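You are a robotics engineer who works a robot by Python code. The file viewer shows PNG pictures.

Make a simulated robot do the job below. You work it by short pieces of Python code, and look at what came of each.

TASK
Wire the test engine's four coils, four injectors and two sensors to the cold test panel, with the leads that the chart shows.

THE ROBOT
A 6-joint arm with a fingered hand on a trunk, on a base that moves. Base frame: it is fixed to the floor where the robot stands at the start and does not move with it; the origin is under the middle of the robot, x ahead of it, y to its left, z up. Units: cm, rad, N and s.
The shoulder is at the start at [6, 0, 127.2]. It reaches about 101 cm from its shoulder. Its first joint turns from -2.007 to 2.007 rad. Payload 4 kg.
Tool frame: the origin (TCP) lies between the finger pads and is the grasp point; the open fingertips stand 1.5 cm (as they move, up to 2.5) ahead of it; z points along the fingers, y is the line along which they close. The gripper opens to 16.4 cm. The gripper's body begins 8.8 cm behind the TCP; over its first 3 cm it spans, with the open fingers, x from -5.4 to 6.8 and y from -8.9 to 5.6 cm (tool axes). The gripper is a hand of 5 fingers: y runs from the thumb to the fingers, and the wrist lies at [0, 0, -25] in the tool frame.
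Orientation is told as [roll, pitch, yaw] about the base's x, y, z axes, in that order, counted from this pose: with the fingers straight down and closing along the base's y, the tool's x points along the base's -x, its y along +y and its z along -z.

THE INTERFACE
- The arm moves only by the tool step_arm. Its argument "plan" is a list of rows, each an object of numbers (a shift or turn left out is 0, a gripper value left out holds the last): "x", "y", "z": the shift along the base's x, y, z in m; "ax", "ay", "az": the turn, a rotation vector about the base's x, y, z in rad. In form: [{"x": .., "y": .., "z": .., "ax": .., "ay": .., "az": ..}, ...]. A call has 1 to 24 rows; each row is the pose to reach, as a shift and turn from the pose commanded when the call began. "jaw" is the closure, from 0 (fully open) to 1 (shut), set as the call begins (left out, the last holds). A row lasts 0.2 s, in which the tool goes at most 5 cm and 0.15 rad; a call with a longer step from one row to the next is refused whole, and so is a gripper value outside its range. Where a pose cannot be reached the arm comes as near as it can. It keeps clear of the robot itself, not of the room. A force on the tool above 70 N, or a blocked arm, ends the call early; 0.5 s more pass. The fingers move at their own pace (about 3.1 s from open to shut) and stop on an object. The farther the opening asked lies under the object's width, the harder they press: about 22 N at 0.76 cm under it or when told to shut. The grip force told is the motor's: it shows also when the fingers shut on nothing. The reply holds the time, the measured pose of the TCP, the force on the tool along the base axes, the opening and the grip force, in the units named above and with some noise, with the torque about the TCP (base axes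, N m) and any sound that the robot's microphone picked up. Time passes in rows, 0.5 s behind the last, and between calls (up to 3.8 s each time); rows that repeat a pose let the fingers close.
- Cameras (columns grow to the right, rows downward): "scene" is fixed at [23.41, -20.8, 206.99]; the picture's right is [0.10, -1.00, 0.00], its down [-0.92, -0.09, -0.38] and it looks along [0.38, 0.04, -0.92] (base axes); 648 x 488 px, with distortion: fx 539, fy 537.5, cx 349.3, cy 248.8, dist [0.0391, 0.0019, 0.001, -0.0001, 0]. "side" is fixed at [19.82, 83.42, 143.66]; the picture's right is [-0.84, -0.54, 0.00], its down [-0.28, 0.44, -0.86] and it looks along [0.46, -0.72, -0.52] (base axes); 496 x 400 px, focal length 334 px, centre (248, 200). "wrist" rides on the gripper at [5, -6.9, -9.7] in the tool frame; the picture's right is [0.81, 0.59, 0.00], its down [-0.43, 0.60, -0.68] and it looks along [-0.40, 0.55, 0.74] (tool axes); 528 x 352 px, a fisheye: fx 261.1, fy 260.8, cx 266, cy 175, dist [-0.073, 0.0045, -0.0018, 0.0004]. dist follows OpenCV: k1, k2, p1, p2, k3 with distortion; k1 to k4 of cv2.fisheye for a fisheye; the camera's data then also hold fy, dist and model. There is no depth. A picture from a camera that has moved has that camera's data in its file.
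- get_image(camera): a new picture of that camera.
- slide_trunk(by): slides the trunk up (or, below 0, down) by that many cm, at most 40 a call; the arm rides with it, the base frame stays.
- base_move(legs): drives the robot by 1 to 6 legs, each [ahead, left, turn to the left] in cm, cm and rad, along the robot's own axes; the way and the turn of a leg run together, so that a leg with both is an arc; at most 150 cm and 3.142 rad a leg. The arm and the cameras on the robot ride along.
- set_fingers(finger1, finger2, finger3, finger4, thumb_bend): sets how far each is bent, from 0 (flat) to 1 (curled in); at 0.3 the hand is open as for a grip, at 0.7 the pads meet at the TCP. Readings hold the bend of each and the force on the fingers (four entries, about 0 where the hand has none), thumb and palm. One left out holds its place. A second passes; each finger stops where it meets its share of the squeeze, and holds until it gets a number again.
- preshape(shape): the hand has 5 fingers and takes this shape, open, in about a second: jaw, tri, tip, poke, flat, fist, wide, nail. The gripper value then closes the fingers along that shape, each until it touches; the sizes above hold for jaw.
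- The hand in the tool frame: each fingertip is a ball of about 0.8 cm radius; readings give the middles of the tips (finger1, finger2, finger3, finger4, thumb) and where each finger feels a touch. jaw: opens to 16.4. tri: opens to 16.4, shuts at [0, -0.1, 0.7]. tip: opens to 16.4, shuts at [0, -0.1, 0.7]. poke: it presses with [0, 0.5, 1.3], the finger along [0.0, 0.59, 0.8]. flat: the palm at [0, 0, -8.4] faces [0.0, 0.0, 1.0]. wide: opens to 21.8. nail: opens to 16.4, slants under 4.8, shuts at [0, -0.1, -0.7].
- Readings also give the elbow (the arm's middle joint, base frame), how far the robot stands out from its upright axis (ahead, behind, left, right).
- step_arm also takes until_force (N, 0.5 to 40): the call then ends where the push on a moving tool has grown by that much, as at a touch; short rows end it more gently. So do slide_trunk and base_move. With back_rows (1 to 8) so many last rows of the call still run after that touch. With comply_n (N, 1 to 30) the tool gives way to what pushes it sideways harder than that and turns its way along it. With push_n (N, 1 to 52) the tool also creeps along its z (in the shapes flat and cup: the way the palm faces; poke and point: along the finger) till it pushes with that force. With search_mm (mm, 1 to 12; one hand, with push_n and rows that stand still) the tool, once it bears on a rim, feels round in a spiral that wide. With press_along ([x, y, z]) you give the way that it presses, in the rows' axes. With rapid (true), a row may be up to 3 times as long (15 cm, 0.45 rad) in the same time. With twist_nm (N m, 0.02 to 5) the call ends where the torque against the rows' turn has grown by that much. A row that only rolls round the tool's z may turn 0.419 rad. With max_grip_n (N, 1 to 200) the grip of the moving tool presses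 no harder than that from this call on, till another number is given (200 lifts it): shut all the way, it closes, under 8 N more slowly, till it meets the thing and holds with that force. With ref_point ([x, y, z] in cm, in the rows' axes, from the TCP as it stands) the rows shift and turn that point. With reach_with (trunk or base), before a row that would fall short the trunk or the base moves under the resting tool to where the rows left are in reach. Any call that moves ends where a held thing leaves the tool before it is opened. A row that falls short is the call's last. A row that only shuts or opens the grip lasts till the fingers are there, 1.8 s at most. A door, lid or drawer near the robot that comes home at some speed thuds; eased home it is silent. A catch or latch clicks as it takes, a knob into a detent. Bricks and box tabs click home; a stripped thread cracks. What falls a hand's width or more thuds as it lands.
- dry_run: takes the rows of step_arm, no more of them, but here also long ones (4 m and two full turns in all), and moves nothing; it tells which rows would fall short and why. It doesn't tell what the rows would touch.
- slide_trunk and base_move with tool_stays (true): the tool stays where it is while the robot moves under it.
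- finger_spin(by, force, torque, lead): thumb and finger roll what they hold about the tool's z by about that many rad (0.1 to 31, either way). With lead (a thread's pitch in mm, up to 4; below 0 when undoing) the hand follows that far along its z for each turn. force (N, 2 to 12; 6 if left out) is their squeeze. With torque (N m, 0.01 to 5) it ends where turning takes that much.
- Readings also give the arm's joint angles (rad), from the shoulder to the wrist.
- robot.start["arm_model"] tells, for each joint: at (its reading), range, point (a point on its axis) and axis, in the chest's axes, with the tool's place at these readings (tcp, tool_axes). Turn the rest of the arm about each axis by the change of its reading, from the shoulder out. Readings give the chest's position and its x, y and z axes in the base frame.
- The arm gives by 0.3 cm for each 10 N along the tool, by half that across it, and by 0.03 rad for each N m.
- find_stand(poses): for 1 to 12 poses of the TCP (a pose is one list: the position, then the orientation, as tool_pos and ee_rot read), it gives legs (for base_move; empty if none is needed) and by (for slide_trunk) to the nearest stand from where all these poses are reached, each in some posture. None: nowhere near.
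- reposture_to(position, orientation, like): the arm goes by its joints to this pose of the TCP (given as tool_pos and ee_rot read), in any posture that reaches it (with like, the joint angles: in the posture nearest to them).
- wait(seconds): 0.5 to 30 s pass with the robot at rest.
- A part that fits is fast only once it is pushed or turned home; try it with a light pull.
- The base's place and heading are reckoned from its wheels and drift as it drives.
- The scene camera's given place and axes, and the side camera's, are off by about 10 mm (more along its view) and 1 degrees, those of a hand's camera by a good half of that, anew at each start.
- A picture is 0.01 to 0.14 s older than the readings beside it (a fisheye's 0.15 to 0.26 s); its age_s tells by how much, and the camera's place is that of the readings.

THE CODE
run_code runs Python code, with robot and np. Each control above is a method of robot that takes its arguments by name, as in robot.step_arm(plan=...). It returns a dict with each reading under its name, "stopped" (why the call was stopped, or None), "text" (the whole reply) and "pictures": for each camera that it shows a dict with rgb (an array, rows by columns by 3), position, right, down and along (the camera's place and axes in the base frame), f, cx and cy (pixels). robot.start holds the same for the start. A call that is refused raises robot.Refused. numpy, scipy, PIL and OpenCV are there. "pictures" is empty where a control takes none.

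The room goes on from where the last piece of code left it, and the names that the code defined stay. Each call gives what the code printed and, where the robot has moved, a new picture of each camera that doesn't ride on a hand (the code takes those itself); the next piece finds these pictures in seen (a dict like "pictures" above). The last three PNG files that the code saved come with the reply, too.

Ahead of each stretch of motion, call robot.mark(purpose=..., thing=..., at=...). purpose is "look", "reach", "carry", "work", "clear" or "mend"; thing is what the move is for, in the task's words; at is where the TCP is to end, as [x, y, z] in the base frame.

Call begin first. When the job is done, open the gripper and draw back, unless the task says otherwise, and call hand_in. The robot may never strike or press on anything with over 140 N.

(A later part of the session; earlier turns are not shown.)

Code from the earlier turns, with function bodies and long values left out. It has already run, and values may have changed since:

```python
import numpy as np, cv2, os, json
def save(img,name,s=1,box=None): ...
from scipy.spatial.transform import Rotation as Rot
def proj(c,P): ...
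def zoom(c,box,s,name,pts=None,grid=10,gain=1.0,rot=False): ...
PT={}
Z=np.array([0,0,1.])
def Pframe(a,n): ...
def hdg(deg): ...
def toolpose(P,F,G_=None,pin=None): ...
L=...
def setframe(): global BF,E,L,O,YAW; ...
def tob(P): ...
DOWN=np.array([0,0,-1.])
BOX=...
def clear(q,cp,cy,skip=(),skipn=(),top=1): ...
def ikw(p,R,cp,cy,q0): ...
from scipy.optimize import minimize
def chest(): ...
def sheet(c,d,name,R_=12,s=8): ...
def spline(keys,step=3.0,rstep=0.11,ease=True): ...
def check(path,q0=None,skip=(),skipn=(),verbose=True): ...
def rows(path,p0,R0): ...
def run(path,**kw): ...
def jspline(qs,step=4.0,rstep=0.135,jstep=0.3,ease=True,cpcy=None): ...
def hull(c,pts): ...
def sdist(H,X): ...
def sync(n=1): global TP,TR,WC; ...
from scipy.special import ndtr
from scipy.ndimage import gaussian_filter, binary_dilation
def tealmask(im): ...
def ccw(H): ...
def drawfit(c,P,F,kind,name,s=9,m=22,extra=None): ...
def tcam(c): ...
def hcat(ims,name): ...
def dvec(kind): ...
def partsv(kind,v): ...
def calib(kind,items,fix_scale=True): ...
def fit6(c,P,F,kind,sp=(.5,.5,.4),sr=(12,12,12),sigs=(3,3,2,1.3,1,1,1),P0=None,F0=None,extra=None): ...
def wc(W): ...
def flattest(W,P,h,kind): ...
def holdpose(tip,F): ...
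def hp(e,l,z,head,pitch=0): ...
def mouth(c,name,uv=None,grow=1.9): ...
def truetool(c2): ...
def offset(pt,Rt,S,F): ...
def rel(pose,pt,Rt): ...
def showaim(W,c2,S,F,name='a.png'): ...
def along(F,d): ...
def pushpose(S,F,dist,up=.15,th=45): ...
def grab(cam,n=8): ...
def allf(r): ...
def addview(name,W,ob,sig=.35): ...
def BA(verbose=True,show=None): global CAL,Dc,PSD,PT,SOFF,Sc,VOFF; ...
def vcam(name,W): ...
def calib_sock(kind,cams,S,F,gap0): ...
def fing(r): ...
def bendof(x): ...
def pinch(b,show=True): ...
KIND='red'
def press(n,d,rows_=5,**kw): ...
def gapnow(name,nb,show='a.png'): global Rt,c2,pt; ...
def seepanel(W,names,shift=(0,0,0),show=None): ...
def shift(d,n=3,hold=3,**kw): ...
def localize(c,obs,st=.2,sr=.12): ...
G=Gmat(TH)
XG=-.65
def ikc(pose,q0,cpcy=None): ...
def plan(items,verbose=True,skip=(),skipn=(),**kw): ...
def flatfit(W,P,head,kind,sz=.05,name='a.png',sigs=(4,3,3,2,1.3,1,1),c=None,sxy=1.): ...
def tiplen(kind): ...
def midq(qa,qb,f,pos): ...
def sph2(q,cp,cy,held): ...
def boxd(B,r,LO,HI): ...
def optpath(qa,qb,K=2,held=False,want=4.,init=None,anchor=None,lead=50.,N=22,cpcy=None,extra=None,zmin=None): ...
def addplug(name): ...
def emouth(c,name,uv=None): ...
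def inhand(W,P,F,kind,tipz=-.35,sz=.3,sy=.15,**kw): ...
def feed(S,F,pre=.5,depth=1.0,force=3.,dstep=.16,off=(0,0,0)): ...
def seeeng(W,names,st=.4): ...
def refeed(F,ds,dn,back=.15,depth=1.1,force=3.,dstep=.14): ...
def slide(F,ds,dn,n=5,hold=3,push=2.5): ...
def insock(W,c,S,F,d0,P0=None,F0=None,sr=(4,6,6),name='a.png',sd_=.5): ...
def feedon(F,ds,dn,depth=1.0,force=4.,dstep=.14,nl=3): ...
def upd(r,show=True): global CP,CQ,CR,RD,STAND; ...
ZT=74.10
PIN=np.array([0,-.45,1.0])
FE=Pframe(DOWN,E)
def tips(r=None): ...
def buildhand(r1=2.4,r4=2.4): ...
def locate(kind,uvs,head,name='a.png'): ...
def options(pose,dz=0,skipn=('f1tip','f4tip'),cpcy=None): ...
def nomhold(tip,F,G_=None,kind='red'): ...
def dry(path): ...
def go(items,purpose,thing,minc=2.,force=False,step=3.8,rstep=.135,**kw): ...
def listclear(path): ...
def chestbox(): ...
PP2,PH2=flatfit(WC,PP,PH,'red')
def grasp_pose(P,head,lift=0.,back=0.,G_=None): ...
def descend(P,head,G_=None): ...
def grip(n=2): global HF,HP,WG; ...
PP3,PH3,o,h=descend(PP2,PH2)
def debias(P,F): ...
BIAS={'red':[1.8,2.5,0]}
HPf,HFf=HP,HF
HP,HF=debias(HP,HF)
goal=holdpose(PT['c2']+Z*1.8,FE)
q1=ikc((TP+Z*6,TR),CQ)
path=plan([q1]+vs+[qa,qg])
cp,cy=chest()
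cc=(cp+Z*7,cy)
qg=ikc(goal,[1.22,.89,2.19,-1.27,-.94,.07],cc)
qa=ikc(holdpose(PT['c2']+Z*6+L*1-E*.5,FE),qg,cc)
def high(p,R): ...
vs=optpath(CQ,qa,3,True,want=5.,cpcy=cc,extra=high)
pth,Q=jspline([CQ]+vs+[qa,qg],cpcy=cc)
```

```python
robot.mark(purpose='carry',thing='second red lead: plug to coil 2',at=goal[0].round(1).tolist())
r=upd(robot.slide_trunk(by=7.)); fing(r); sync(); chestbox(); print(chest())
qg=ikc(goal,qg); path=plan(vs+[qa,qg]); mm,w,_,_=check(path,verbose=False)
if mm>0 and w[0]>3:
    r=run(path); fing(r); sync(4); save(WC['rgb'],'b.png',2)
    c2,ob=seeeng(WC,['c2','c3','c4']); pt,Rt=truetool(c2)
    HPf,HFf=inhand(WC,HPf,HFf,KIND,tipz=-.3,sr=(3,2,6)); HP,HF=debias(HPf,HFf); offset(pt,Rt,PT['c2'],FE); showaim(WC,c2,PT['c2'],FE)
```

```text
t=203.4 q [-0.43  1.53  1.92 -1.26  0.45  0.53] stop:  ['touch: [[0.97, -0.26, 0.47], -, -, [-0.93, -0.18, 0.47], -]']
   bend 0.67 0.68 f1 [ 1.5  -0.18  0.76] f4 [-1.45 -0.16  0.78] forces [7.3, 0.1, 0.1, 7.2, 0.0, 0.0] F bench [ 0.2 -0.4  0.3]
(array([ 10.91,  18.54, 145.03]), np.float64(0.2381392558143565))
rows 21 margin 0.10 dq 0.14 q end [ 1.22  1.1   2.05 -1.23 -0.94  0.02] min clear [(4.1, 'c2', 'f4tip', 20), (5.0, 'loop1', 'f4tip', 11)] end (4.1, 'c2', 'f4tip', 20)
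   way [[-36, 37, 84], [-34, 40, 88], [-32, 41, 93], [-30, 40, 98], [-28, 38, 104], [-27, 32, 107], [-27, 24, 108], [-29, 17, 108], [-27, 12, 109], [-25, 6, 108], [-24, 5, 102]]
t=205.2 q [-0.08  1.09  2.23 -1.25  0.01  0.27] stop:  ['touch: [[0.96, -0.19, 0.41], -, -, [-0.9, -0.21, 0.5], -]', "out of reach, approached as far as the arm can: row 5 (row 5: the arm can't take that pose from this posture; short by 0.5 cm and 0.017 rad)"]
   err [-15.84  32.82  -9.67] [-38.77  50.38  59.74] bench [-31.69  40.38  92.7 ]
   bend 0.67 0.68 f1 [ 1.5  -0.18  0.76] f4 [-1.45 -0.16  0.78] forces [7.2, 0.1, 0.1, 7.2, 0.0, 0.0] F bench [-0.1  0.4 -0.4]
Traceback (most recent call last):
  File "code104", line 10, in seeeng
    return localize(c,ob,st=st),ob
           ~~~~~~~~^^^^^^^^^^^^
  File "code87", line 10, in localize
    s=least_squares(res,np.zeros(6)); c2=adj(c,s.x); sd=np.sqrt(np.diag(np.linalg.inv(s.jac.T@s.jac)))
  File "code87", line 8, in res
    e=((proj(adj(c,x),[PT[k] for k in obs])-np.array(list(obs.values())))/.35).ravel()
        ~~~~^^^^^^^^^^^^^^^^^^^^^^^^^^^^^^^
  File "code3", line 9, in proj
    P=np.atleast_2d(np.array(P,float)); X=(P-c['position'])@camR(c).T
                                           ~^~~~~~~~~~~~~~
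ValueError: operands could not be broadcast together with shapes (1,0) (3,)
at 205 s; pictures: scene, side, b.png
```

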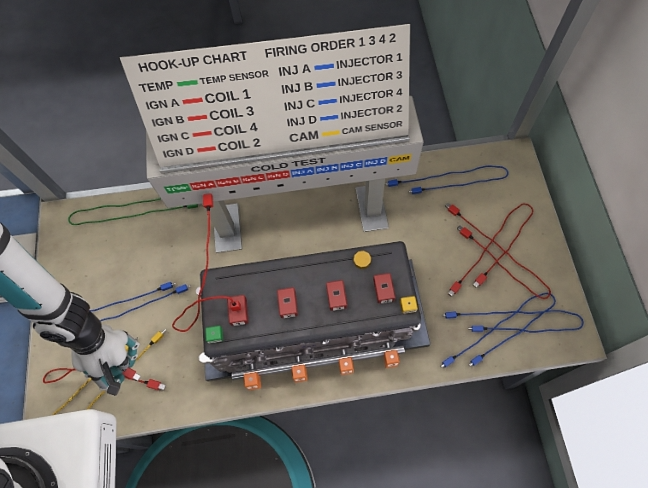

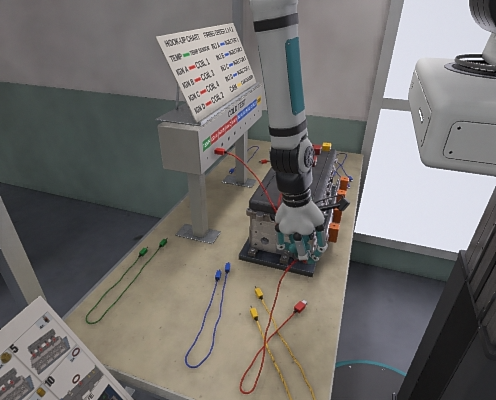

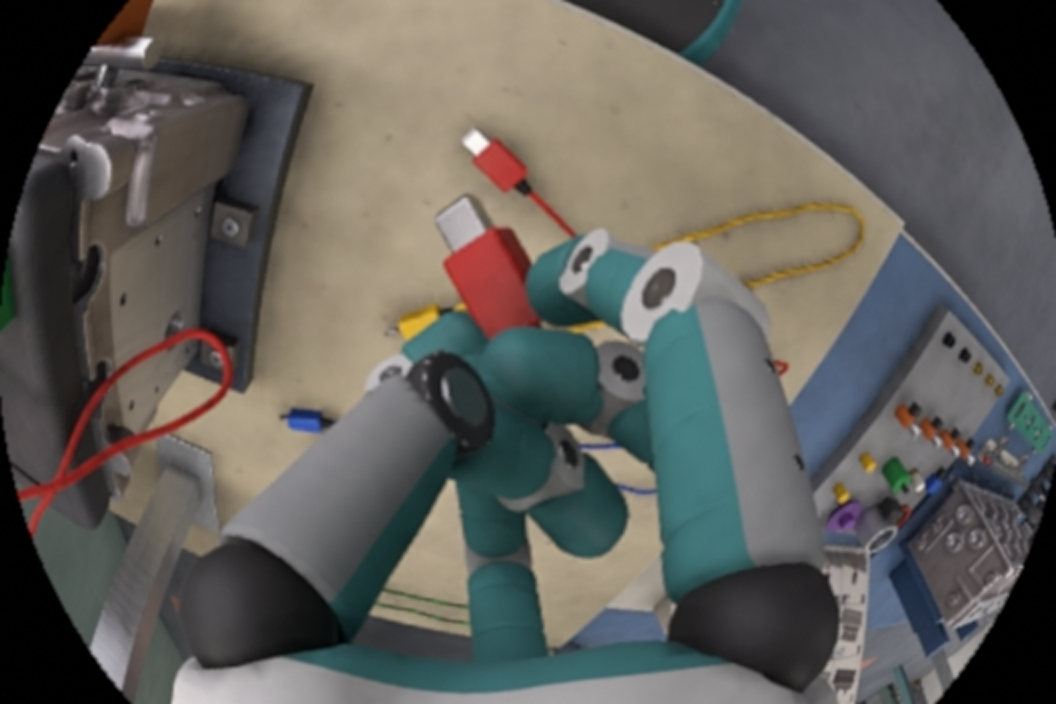

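```python
def dry(path,show=False):
    ok=True
    if len(path)<=24: idx=np.arange(len(path))
    else: idx=np.unique(np.linspace(0,len(path)-1,24).round().astype(int))
    t=robot.dry_run(plan=rows([path[i] for i in idx],TP,TR))['text']; ok=t.startswith('every row is in reach')
    if not ok or show: print('   dry:',t[:400])
    return ok
def run(path,**kw):
    p0,R0=TP,TR; n=int(np.ceil(len(path)/24)); m=int(np.ceil(len(path)/n))
    for i in range(0,len(path),m):
        seg=path[i:i+m]; r=upd(robot.step_arm(plan=rows(seg,p0,R0),**kw)); p0,R0=seg[-1]
        if r['stopped'] or 'out of reach' in r['text']: break
    sync(); e=TP-path[-1][0]; print('   err',e,np.degrees(Rot.from_matrix(TR@path[-1][1].T).as_rotvec()),'bench',tob(TP)); r['arrived']=bool(np.linalg.norm(e)<1.); return r
def goodpath(items,**kw):
    for st,rs in ((4.,.135),(3.7,.128),(3.4,.12),(3.1,.11),(4.3,.142)):
        path=plan(items,verbose=False,step=st,rstep=rs,**kw); cp,cy=chest(); q=CQ; j6=[]
        for p,R in path: q,e=ikw(p,R,cp,cy,q); j6.append(q[4])
        if np.abs(j6).min()>.025 and dry(path): break
    check(path); print('   way',[tob(p).round(0).astype(int).tolist() for p,_ in path[::max(1,len(path)//9)]],'min|j6| %.3f'%np.abs(j6).min()); return path
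path=goodpath(vs[1:]+[qa,qg]) if vs[0][4]>-.15 else goodpath(vs+[qa,qg]); print(np.round(vs,2))
mm,w,_,dq=check(path,verbose=False)
if mm>0 and w[0]>3 and dry(path):
    r=run(path); fing(r); sync(4); save(WC['rgb'],'b.png',2)
    if r['arrived']:
        c2,ob=seeeng(WC,['c2','c3','c4']); pt,Rt=truetool(c2)
        HPf,HFf=inhand(WC,HPf,HFf,KIND,tipz=-.3,sr=(3,2,6)); HP,HF=debias(HPf,HFf); offset(pt,Rt,PT['c2'],FE); showaim(WC,c2,PT['c2'],FE)
```

```text
rows 16 margin 0.10 dq 0.13 q end [ 1.22  1.1   2.05 -1.23 -0.94  0.02] min clear [(4.2, 'c2', 'f4tip', 15), (5.0, 'loop1', 'f4tip', 6)] end (4.2, 'c2', 'f4tip', 15)
   way [[-31, 40, 94], [-30, 40, 97], [-29, 40, 100], [-28, 39, 103], [-28, 37, 105], [-27, 33, 106], [-27, 29, 107], [-27, 26, 107], [-28, 22, 108], [-29, 18, 108], [-28, 14, 109], [-27, 12, 109], [-26, 9, 109], [-25, 6, 108], [-24, 5, 104], [-24, 5, 102]] min|j6| 0.046
[[-0.01  1.04  2.27 -1.41 -0.06  0.4 ]
 [ 0.53  0.73  2.47 -1.53 -0.47  0.26]
 [ 1.02  0.67  2.42 -1.43 -0.52  0.14]]
t=209.4 q [ 1.23  1.1   2.07 -1.24 -0.95  0.01] stop:  ['touch: [[1.01, -0.15, 0.52], -, -, [-0.9, -0.13, 0.53], -]']
   err [-0.43  0.03 -0.27] [ 0.27 -0.04  0.07] bench [-24.64   4.8  102.2 ]
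   bend 0.67 0.68 f1 [ 1.5  -0.18  0.76] f4 [-1.45 -0.16  0.78] forces [7.4, 0.0, 0.0, 7.3, 0.1, 0.1] F bench [ 0.1 -0.8 -0.4]
view shift (bench) [0.01 0.27 0.01] rot [ 0.02 -0.01  0.06] sd [0.04 0.05 0.07] res {'c2': [-0.1, -0.1], 'c3': [0.3, -0.1], 'c4': [-0.1, 0.3]}
in hand: shift [ 0.37 -0.11  0.34] roll,pitch,yaw [-1.5 -1.1 -3. ] sd [0.02, 0.03, 0.06, 0.99, 0.61, 0.34] cost 22 co [-0.52, 0.1] tips [[-0.82, 1.57, -0.33], [-0.66, -1.37, -0.38]]
tip from socket (along,side,down) [-1.72  0.27 -0.63] angles [ 0.6  2.6 -1.2]
at 210 s; pictures: scene, side, b.png, a.png
```

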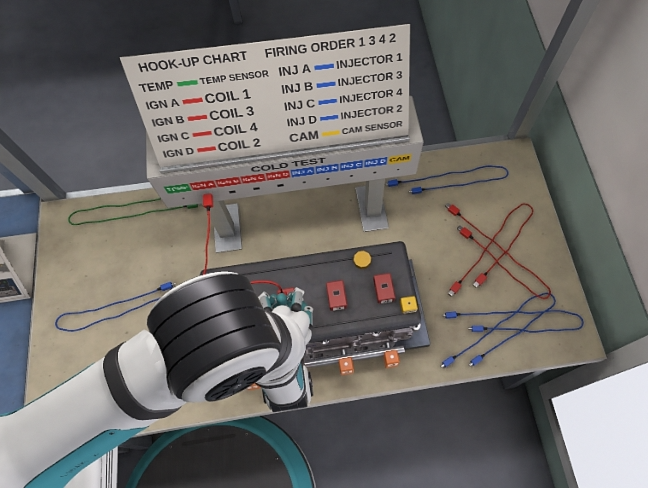

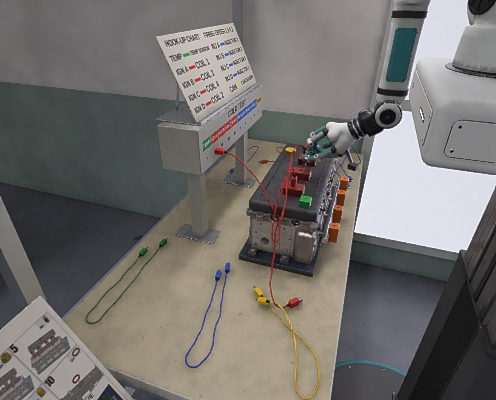

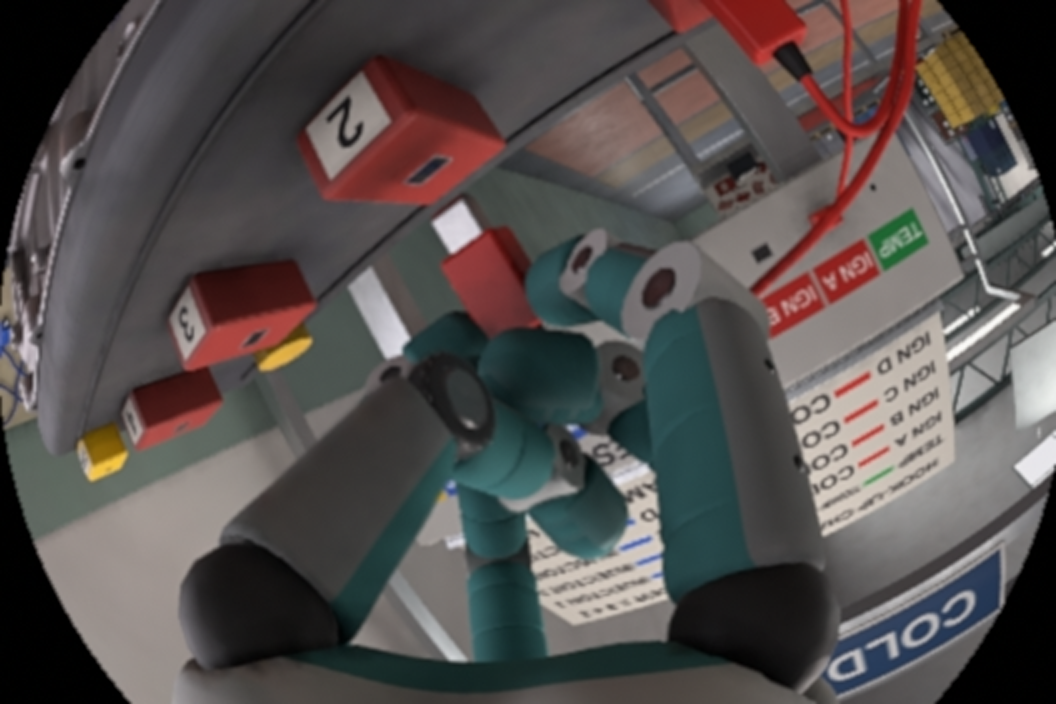

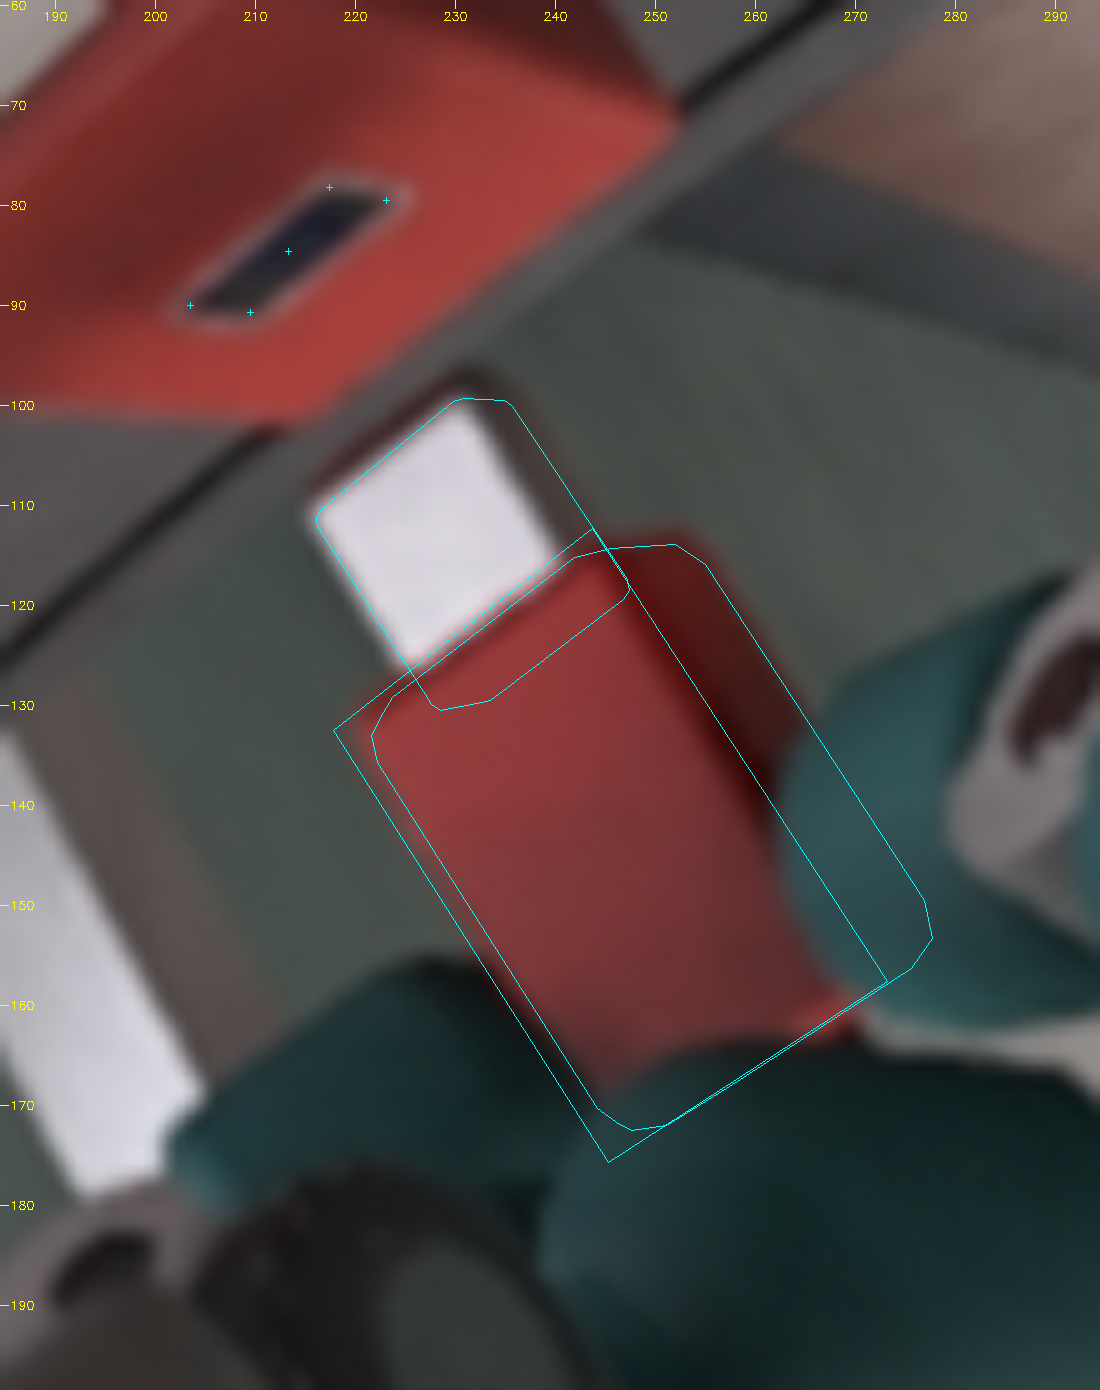

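```python
def lineup(S,F,pre=.4):
    g0=rel(holdpose(S-F[:,0]*pre,F),pt,Rt); r=run(spline([(TP,TR),g0],.6,.03)+[g0]); fing(r); sync(4); return r
r=lineup(PT['c2'],FE,.45)
c2,ob=seeeng(WC,['c2','c3','c4'],st=.3); pt,Rt=truetool(c2); offset(pt,Rt,PT['c2'],FE); showaim(WC,c2,PT['c2'],FE)
```

```text
t=212.0 q [ 1.24  1.17  2.   -1.27 -0.99  0.04] stop:  ['touch: [[0.97, -0.19, 0.46], -, -, [-0.92, -0.25, 0.52], -]']
   err [ 0.15 -0.02 -0.01] [ 0.1   0.12 -0.07] bench [-24.05   4.37 100.89]
   bend 0.67 0.68 f1 [ 1.5  -0.18  0.76] f4 [-1.45 -0.16  0.78] forces [7.3, 0.0, 0.1, 7.3, 0.0, 0.0] F bench [ 0.1  0.8 -0.5]
view shift (bench) [-0.13  0.32 -0.07] rot [ 0.02 -0.09  0.15] sd [0.03 0.04 0.07] res {'c2': [-0.2, -0.4], 'c3': [0.3, 0.5], 'c4': [0.1, 0.0]}
tip from socket (along,side,down) [-0.37  0.01  0.01] angles [0.  0.1 0. ]
at 213 s; pictures: scene, side, a.png
```

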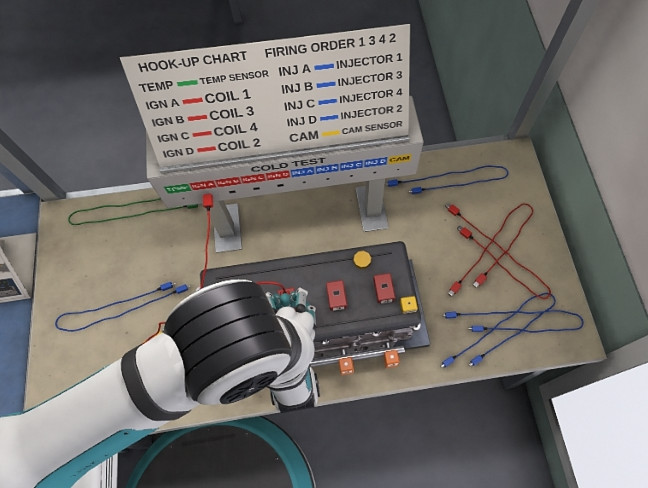

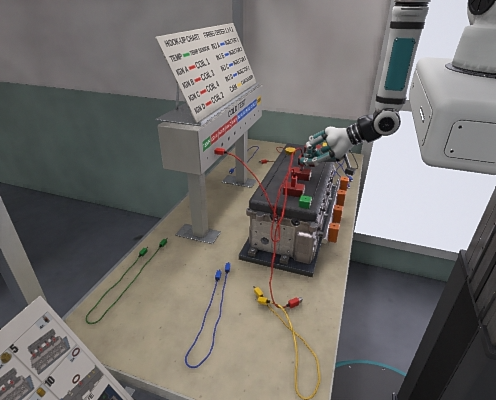

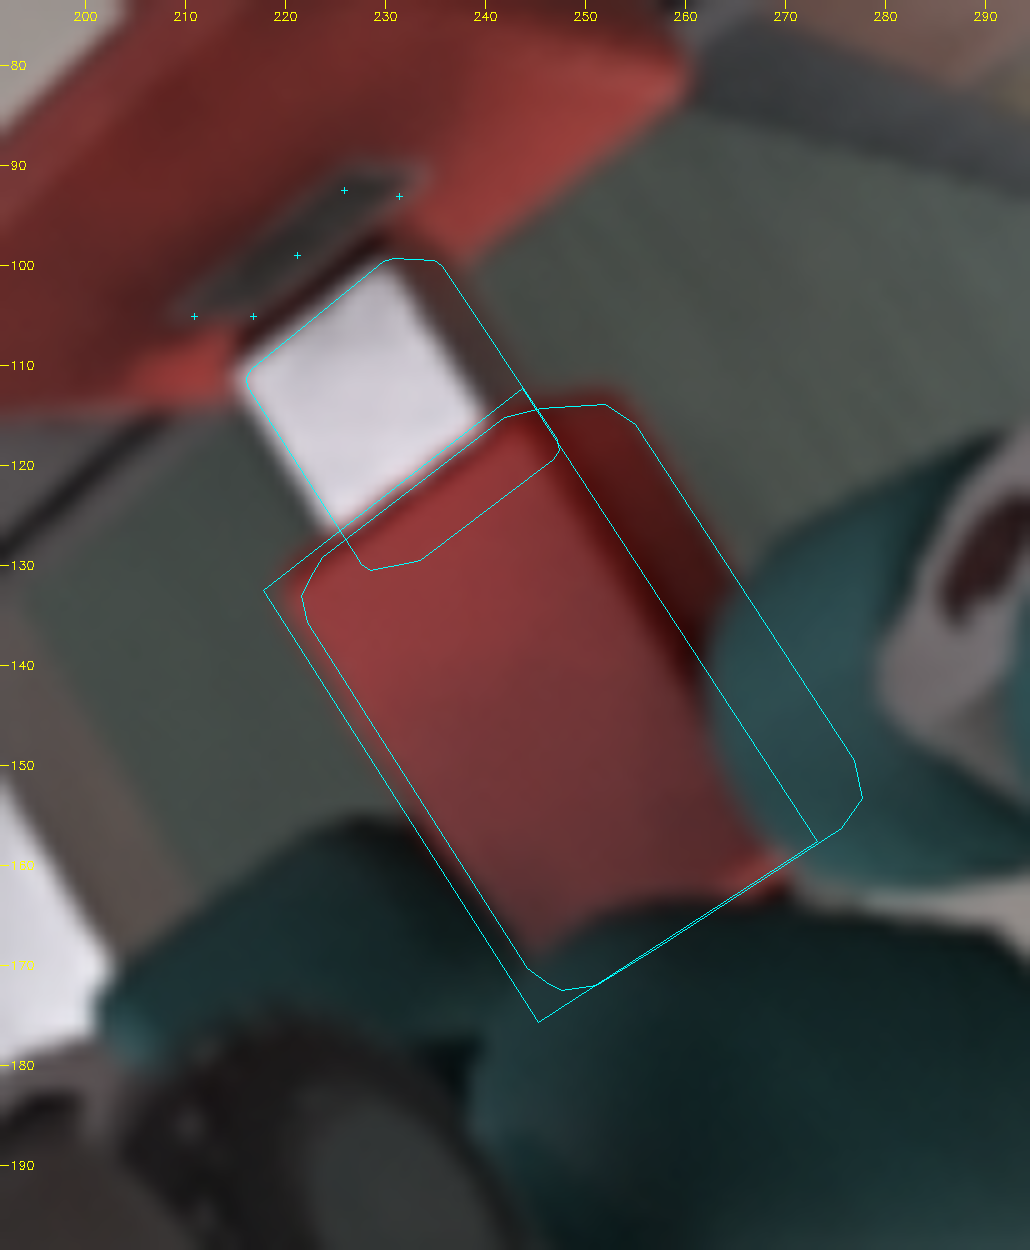

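```python
def sockshape(name):
    if name.isupper(): u,v=L,Z
    else: u,v=L,E
    if name.startswith('IGN') or name in('c1','c2','c3','c4'):
        sq=np.array([[-1,-1],[1,-1],[1,1],[-1,1.]]); sh=[sq*SOCK['red'][0],sq*SOCK['red'][1]]
    else:
        t=np.linspace(0,2*np.pi,16,endpoint=False); ci=np.c_[np.cos(t),np.sin(t)]; k='blue' if name[0] in 'iI' else 'jack'; sh=[ci*SOCK[k][0],ci*SOCK[k][1]]
    return [PT[name]+np.outer(s[:,0],u)+np.outer(s[:,1],v) for s in sh]
SOCK={'red':([.64,.39],[.79,.53]),'blue':(.31,.43),'jack':(.21,.32)}
FACE={'c':(1.7,-3.4,2.6),'i':(1.35,-1.3,1.3),'t':(1.45,-1.45,1.45)}
def plugmask(W,grow=2.):
    ct=tcam(W); yy,xx=np.mgrid[:352,:528]; X=np.c_[xx.ravel(),yy.ravel()]; v=dvec(KIND).copy(); v[3]=tiplen(KIND)-v[0]/2+.08; m=np.zeros(len(X),bool); sel=(X[:,0]>180)&(X[:,0]<310)&(X[:,1]>60)&(X[:,1]<200)
    for p in partsv(KIND,v)[:2]: m[sel]|=sdist(hull(ct,p@HF.T+HP),X[sel])<grow
    return m.reshape(xx.shape)
def fitsock(c,name,mask=None,rng=5,uv=None):
    im=c['f32']; h,w=im.shape[:2]; Hi,Ho=[ccw(proj(c,Q)) for Q in sockshape(name)]; c0=proj(c,PT[name])[0]; P=PT[name]
    top=None
    if not name.isupper():
        hw,e0,e1=FACE['t' if name in('temp','cam') else name[0]]; top=ccw(proj(c,np.array([P+a*hw*L+b*E for a,b in((-1,e0),(1,e0),(1,e1),(-1,e1))])))
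    if not(8<c0[0]<w-8 and 8<c0[1]<h-8) or not np.all(np.isfinite(Ho)): return None
    bad=binary_dilation(tealmask(gaussian_filter(im,(.7,.7,0))),iterations=2)|(mask if mask is not None else False)
    x0,y0=np.maximum((Ho.min(0)-rng-5).astype(int),0); x1,y1=np.minimum((Ho.max(0)+rng+6).astype(int),[w,h]); yy,xx=np.mgrid[y0:y1,x0:x1]; X=np.c_[xx.ravel(),yy.ravel()].astype(float); I=im[y0:y1,x0:x1].reshape(-1,3); ok=~bad[y0:y1,x0:x1].ravel()
    def ev(d,use,full=False):
        Y=X[use]-d; mi=ndtr(-sdist(Hi,Y)/.85); mo=ndtr(-sdist(Ho,Y)/.85); bg=1-mo; xy=(Y-c0)/10; A=np.c_[mi,mo-mi,bg,bg*xy[:,0],bg*xy[:,1]]; ww=np.ones(len(Y))
        for it in range(2):
            H_=(A.T*ww)@A+np.diag([1e-3,1e-3,1e-3,.05,.05]); H_[1,1]+=.15; H_[2,2]+=.15; H_[1,2]-=.15; H_[2,1]-=.15
            C=np.linalg.solve(H_,(A.T*ww)@I[use]); e=((A@C-I[use])**2).mean(1); ww=1/(1+e/60)
        return (np.log1p(e/60).mean(),C,mi.sum()) if full else np.log1p(e/60).mean()
    def region(d,m): return ok&(sdist(Ho,X-d)<m)&((sdist(top,X-d)<-.8) if top is not None else True)
    d=np.zeros(2) if uv is None else np.array(uv)-c0
    if rng>1.5:
        best=None
        for dx in np.arange(-rng,rng+.1,1.):
            for dy in np.arange(-rng,rng+.1,1.):
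                dd=d+[dx,dy]; use=region(dd,2.5)
                if use.sum()<12: continue
                _,C,n=ev(dd,use,True); sc=(C[2,:].sum()-C[0,:].sum())*min(n,ndtr(-sdist(Hi,X-dd)/.85).sum())**.5/(1+3*_)/(1+(dx*dx+dy*dy)/(3*rng*rng))
                if best is None or sc>best[0]: best=(sc,dd)
        if best is None: return None
        d=best[1]
    for it in range(2):
        use=region(d,3.)
        if use.sum()<12: return None
        o=minimize(ev,d,args=(use,),method='Nelder-Mead',options=dict(xatol=.02,fatol=1e-5,initial_simplex=d+np.array([[0,0],[.5,0],[0,.5]]))); d=o.x
    cost,C,n=ev(d,use,True); vis=n/ndtr(-sdist(Hi,X-d)/.85).sum(); con=(C[2].sum()-C[0].sum())/C[2].sum()
    if vis<.45 or con<.1 or cost>.7: return None
    return c0+d
from scipy.optimize import minimize
def see(W,names,st=.3,held=True,shift=None,rng=4,show=None,sr=.12):
    global c2,ob,pt,Rt,VSH
    c=wc(W); sh=VSH if shift is None else np.array(shift); cs=dict(c,position=c['position']+sh@BF); m=plugmask(W) if held else None
    ob={k:fitsock(cs,k,m,rng) for k in names}; ob={k:v for k,v in ob.items() if v is not None}
    if show and ob: sheet(W,ob,show,14,8)
    c2=localize(cs,ob,st=st,sr=sr) if ob else cs; VSH=(c2['position']-c['position'])@BF.T; pt,Rt=truetool(c2); print('   total view shift',VSH)
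VSH=np.array([0,.27,0])
see(WC,['c2','c3','c4','IGNB','TEMP'],show='b.png')
HPf,HFf=inhand(WC,HPf,HFf,KIND,tipz=-.3,sr=(3,2,6)); HP,HF=debias(HPf,HFf); offset(pt,Rt,PT['c2'],FE); showaim(WC,c2,PT['c2'],FE)
```

```text
view shift (bench) [ 0.05 -0.02 -0.03] rot [0.05 0.12 0.03] sd [0.04 0.04 0.05] res {'c2': [0.1, -0.2], 'c3': [-0.1, 0.2], 'IGNB': [-0.3, 0.1]}
   total view shift [ 0.05  0.25 -0.03]
in hand: shift [ 0.38 -0.12  0.38] roll,pitch,yaw [-2.   0.2 -3.3] sd [0.02, 0.03, 0.06, 1.12, 0.65, 0.38] cost 23 co [-0.55, 0.18] tips [[-0.83, 1.59, -0.37], [-0.67, -1.36, -0.45]]
tip from socket (along,side,down) [-0.37 -0.11  0.15] angles [-0.3  1.4 -0.1]
at 213 s; pictures: b.png, a.png
```

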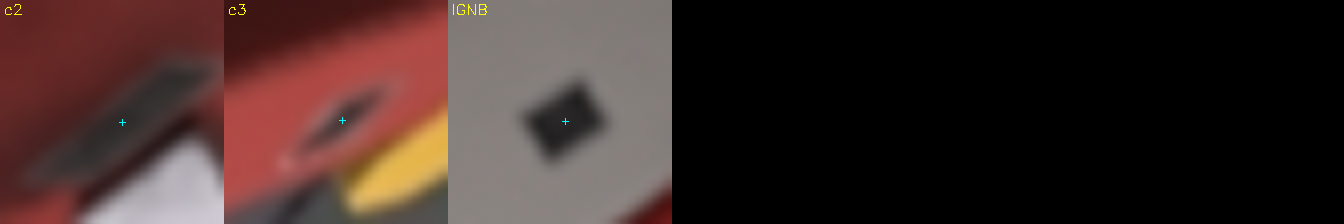

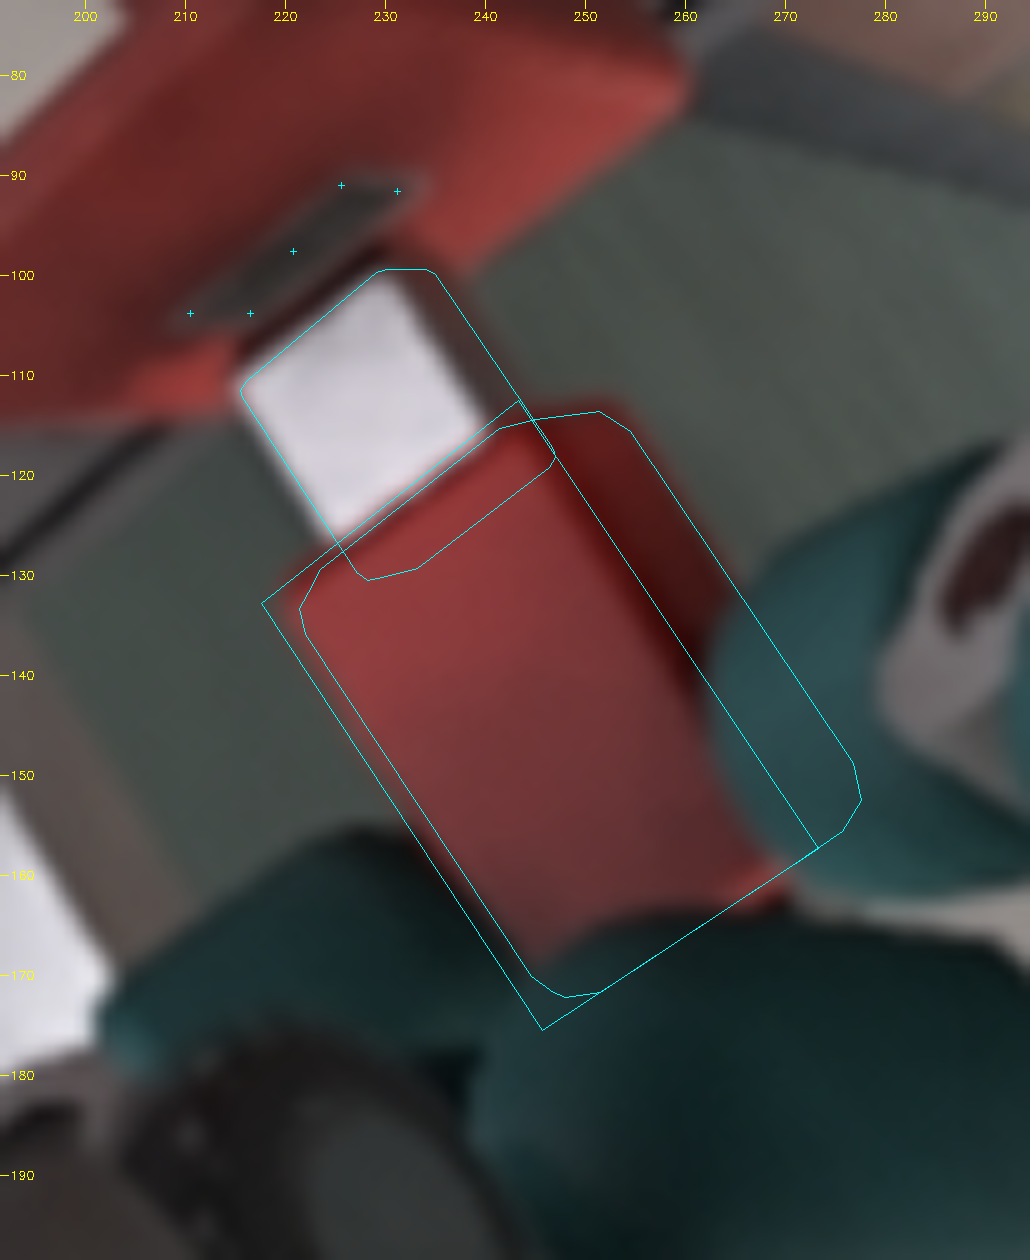

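```python
robot.mark(purpose='work',thing='second red lead plug into coil 2',at=(TP-Z*1.5).round(1).tolist())
r=feedon(FE,.10,-.14,1.3,3.5,dstep=.15,nl=2)
see(WC,['c3','c4','IGNB','TEMP'],st=.1); offset(pt,Rt,PT['c2'],FE); showaim(WC,c2,PT['c2'],FE)
```

```text
t=214.7 q [ 1.24  1.18  1.99 -1.26 -0.99  0.03] stop: stopped in row 7: the force on the tool changed by as much as was asked; th ['touch: [[0.93, 0.01, 0.42], -, -, [-0.95, -0.07, 0.42], -]']
   bend 0.68 0.68 f1 [ 1.52 -0.03  0.71] f4 [-1.56 -0.1   0.67] forces [8.2, 0.0, 0.0, 7.9, 0.0, 0.0] F bench [ 0.5 -0.3  1.5]
   moved [ 0.58  0.16 -0.13]
view shift (bench) [ 0.13 -0.03 -0.03] rot [0.01 0.05 0.01] sd [0.06 0.04 0.05] res {'c3': [0.1, -0.1], 'IGNB': [-0.1, 0.1], 'TEMP': [-0.2, -0.1]}
   total view shift [ 0.18  0.22 -0.05]
tip from socket (along,side,down) [0.24 0.03 0.16] angles [-0.4  1.4 -0.2]
at 215 s; pictures: scene, side, a.png
```

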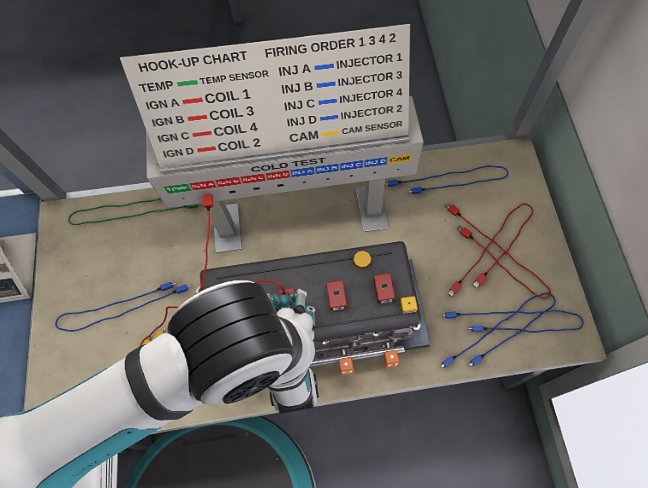

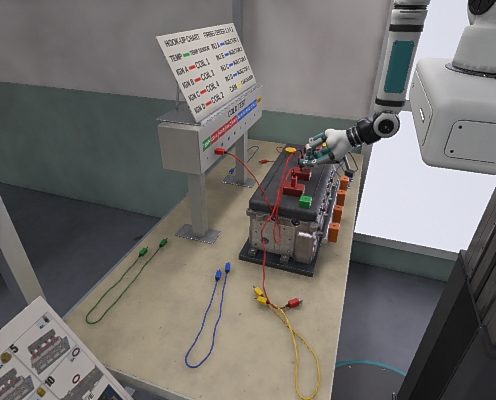

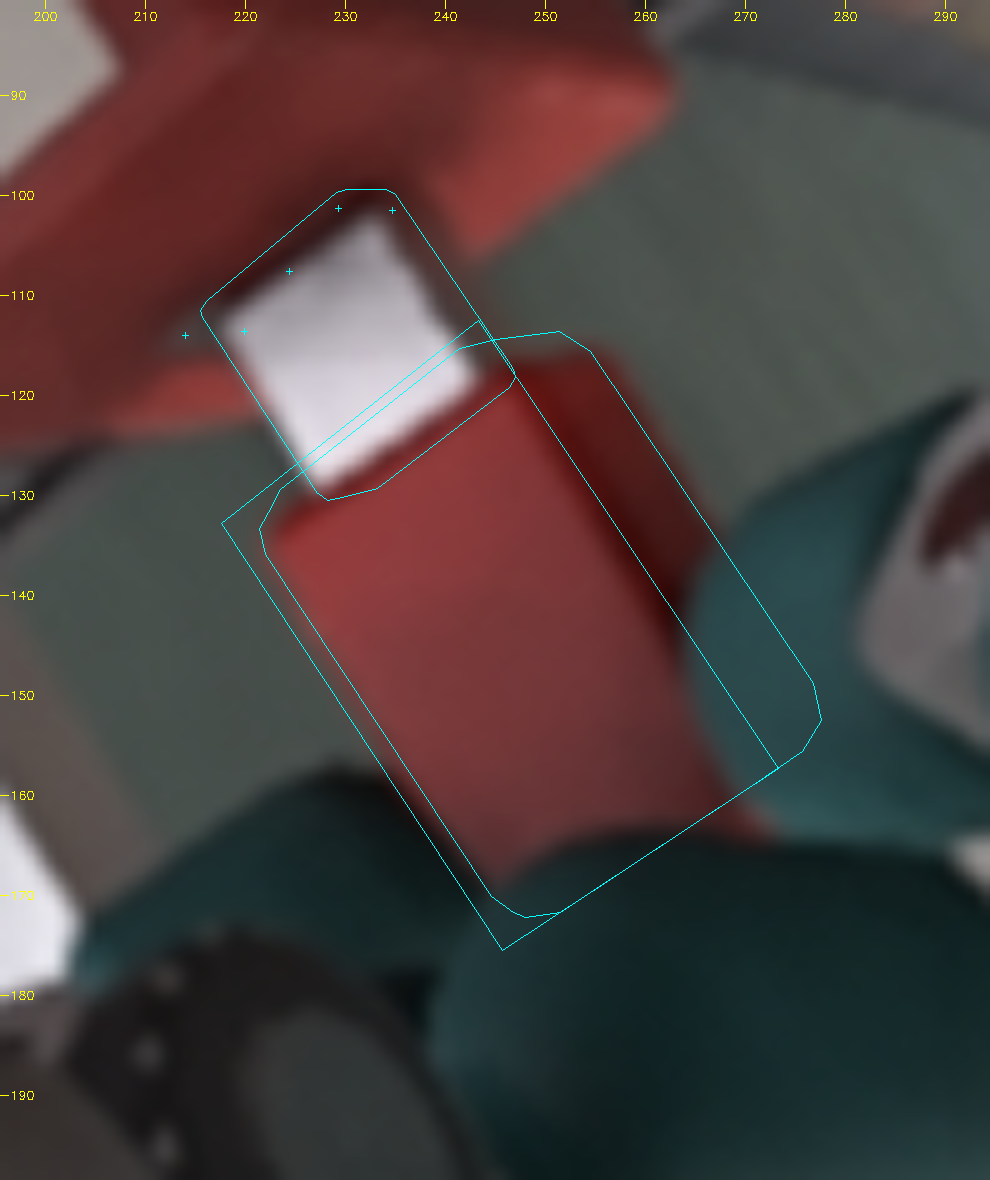

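```python
Wm=WC; r=slide(FE,-.3,-.08,n=4,hold=3)
see(WC,['c3','c4','IGNB','TEMP'],st=.1); offset(pt,Rt,PT['c2'],FE)
Pq,Fq,dep=insock(WC,c2,PT['c2'],FE,.3,name='b.png')
hcat([zoom(Wm,(200,85,280,175),9,None,None,gain=1.6),zoom(WC,(200,85,280,175),9,None,None,gain=1.6)],'a.png')
```

```text
t=216.6 q [ 1.25  1.19  1.98 -1.27 -0.99  0.04] stop:  ['touch: [[0.99, -0.06, 0.41], -, -, [-0.84, -0.15, 0.4], -]']
   bend 0.68 0.68 f1 [ 1.52 -0.03  0.71] f4 [-1.56 -0.1   0.67] forces [8.1, 0.1, 0.0, 8.0, 0.1, 0.0] F bench [ 0.  -0.   1.8]
   moved [ 0.05 -0.21 -0.07]
view shift (bench) [-0.03 -0.05  0.01] rot [0.03 0.03 0.02] sd [0.06 0.04 0.05] res {'c3': [-0.0, 0.0], 'IGNB': [0.0, 0.1], 'TEMP': [-0.0, -0.1]}
   total view shift [ 0.15  0.17 -0.04]
tip from socket (along,side,down) [ 0.27 -0.22  0.06] angles [-0.3  1.4 -0.2]
depth 0.08 centre [-2.56 -0.14  0.04] angles [-4.6  1.9  4.9] cost 25 tips from socket [[-3.35, 1.37, -0.4], [-3.14, -1.7, -0.46]]
at 217 s; pictures: scene, side, b.png, a.png
```

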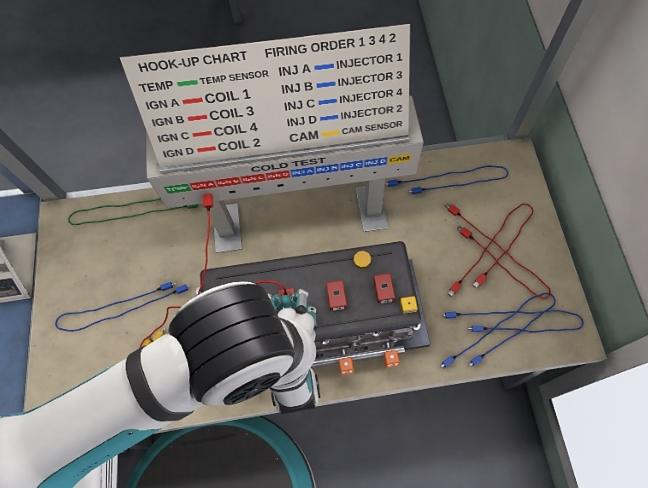

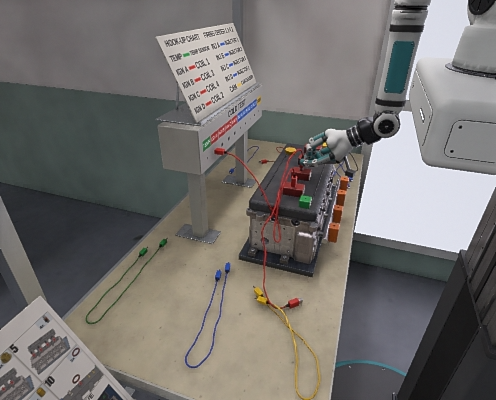

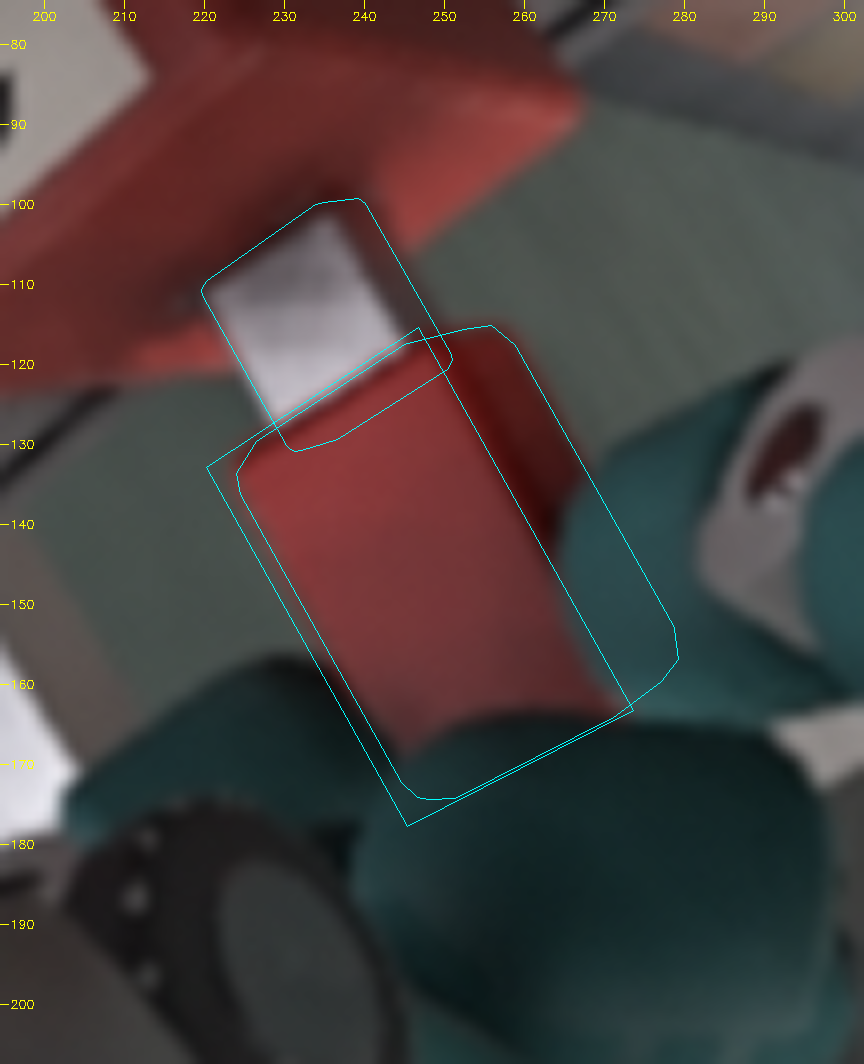

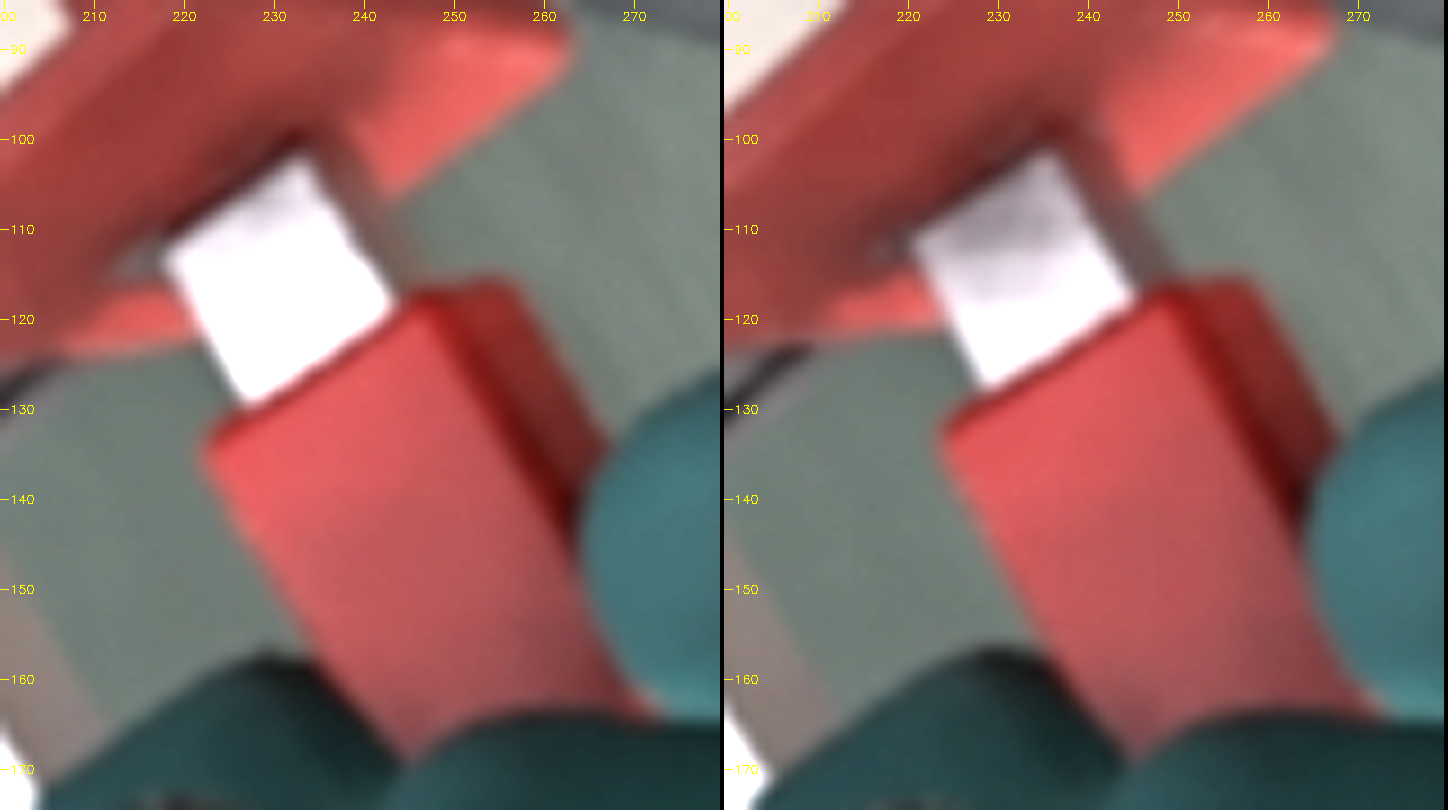

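```python
Wm=WC; r=slide(FE,-.35,-.05,n=3,hold=3,push=2.)
see(WC,['c3','c4','IGNB','TEMP'],st=.1); offset(pt,Rt,PT['c2'],FE)
Pq,Fq,dep=insock(WC,c2,PT['c2'],FE,.3,P0=Pq,F0=Fq,name=None)
hcat([zoom(Wm,(200,85,280,175),9,None,None,gain=1.6),zoom(WC,(200,85,280,175),9,None,None,gain=1.6)],'a.png')
```

```text
t=218.0 q [ 1.25  1.19  1.97 -1.28 -0.99  0.04] stop:  ['touch: [[0.96, -0.05, 0.53], -, -, [-0.91, -0.09, 0.43], -]']
   bend 0.68 0.68 f1 [ 1.52 -0.03  0.71] f4 [-1.56 -0.1   0.67] forces [8.4, 0.0, 0.0, 7.7, 0.0, 0.0] F bench [0.5 0.8 1.4]
   moved [ 0.02 -0.25 -0.13]
view shift (bench) [ 0.08 -0.04 -0.04] rot [0.   0.05 0.05] sd [0.06 0.04 0.05] res {'c3': [0.1, -0.0], 'IGNB': [-0.0, 0.2], 'TEMP': [-0.2, -0.2]}
   total view shift [ 0.24  0.13 -0.08]
tip from socket (along,side,down) [ 0.35 -0.51  0.01] angles [-0.4  1.5 -0.1]
depth 0.11 centre [-2.53 -0.39 -0.07] angles [-5.5  0.4  6.1] cost 21 tips from socket [[-3.28, 1.08, -0.45], [-3.07, -2.0, -0.5]]
at 219 s; pictures: scene, side, a.png
```

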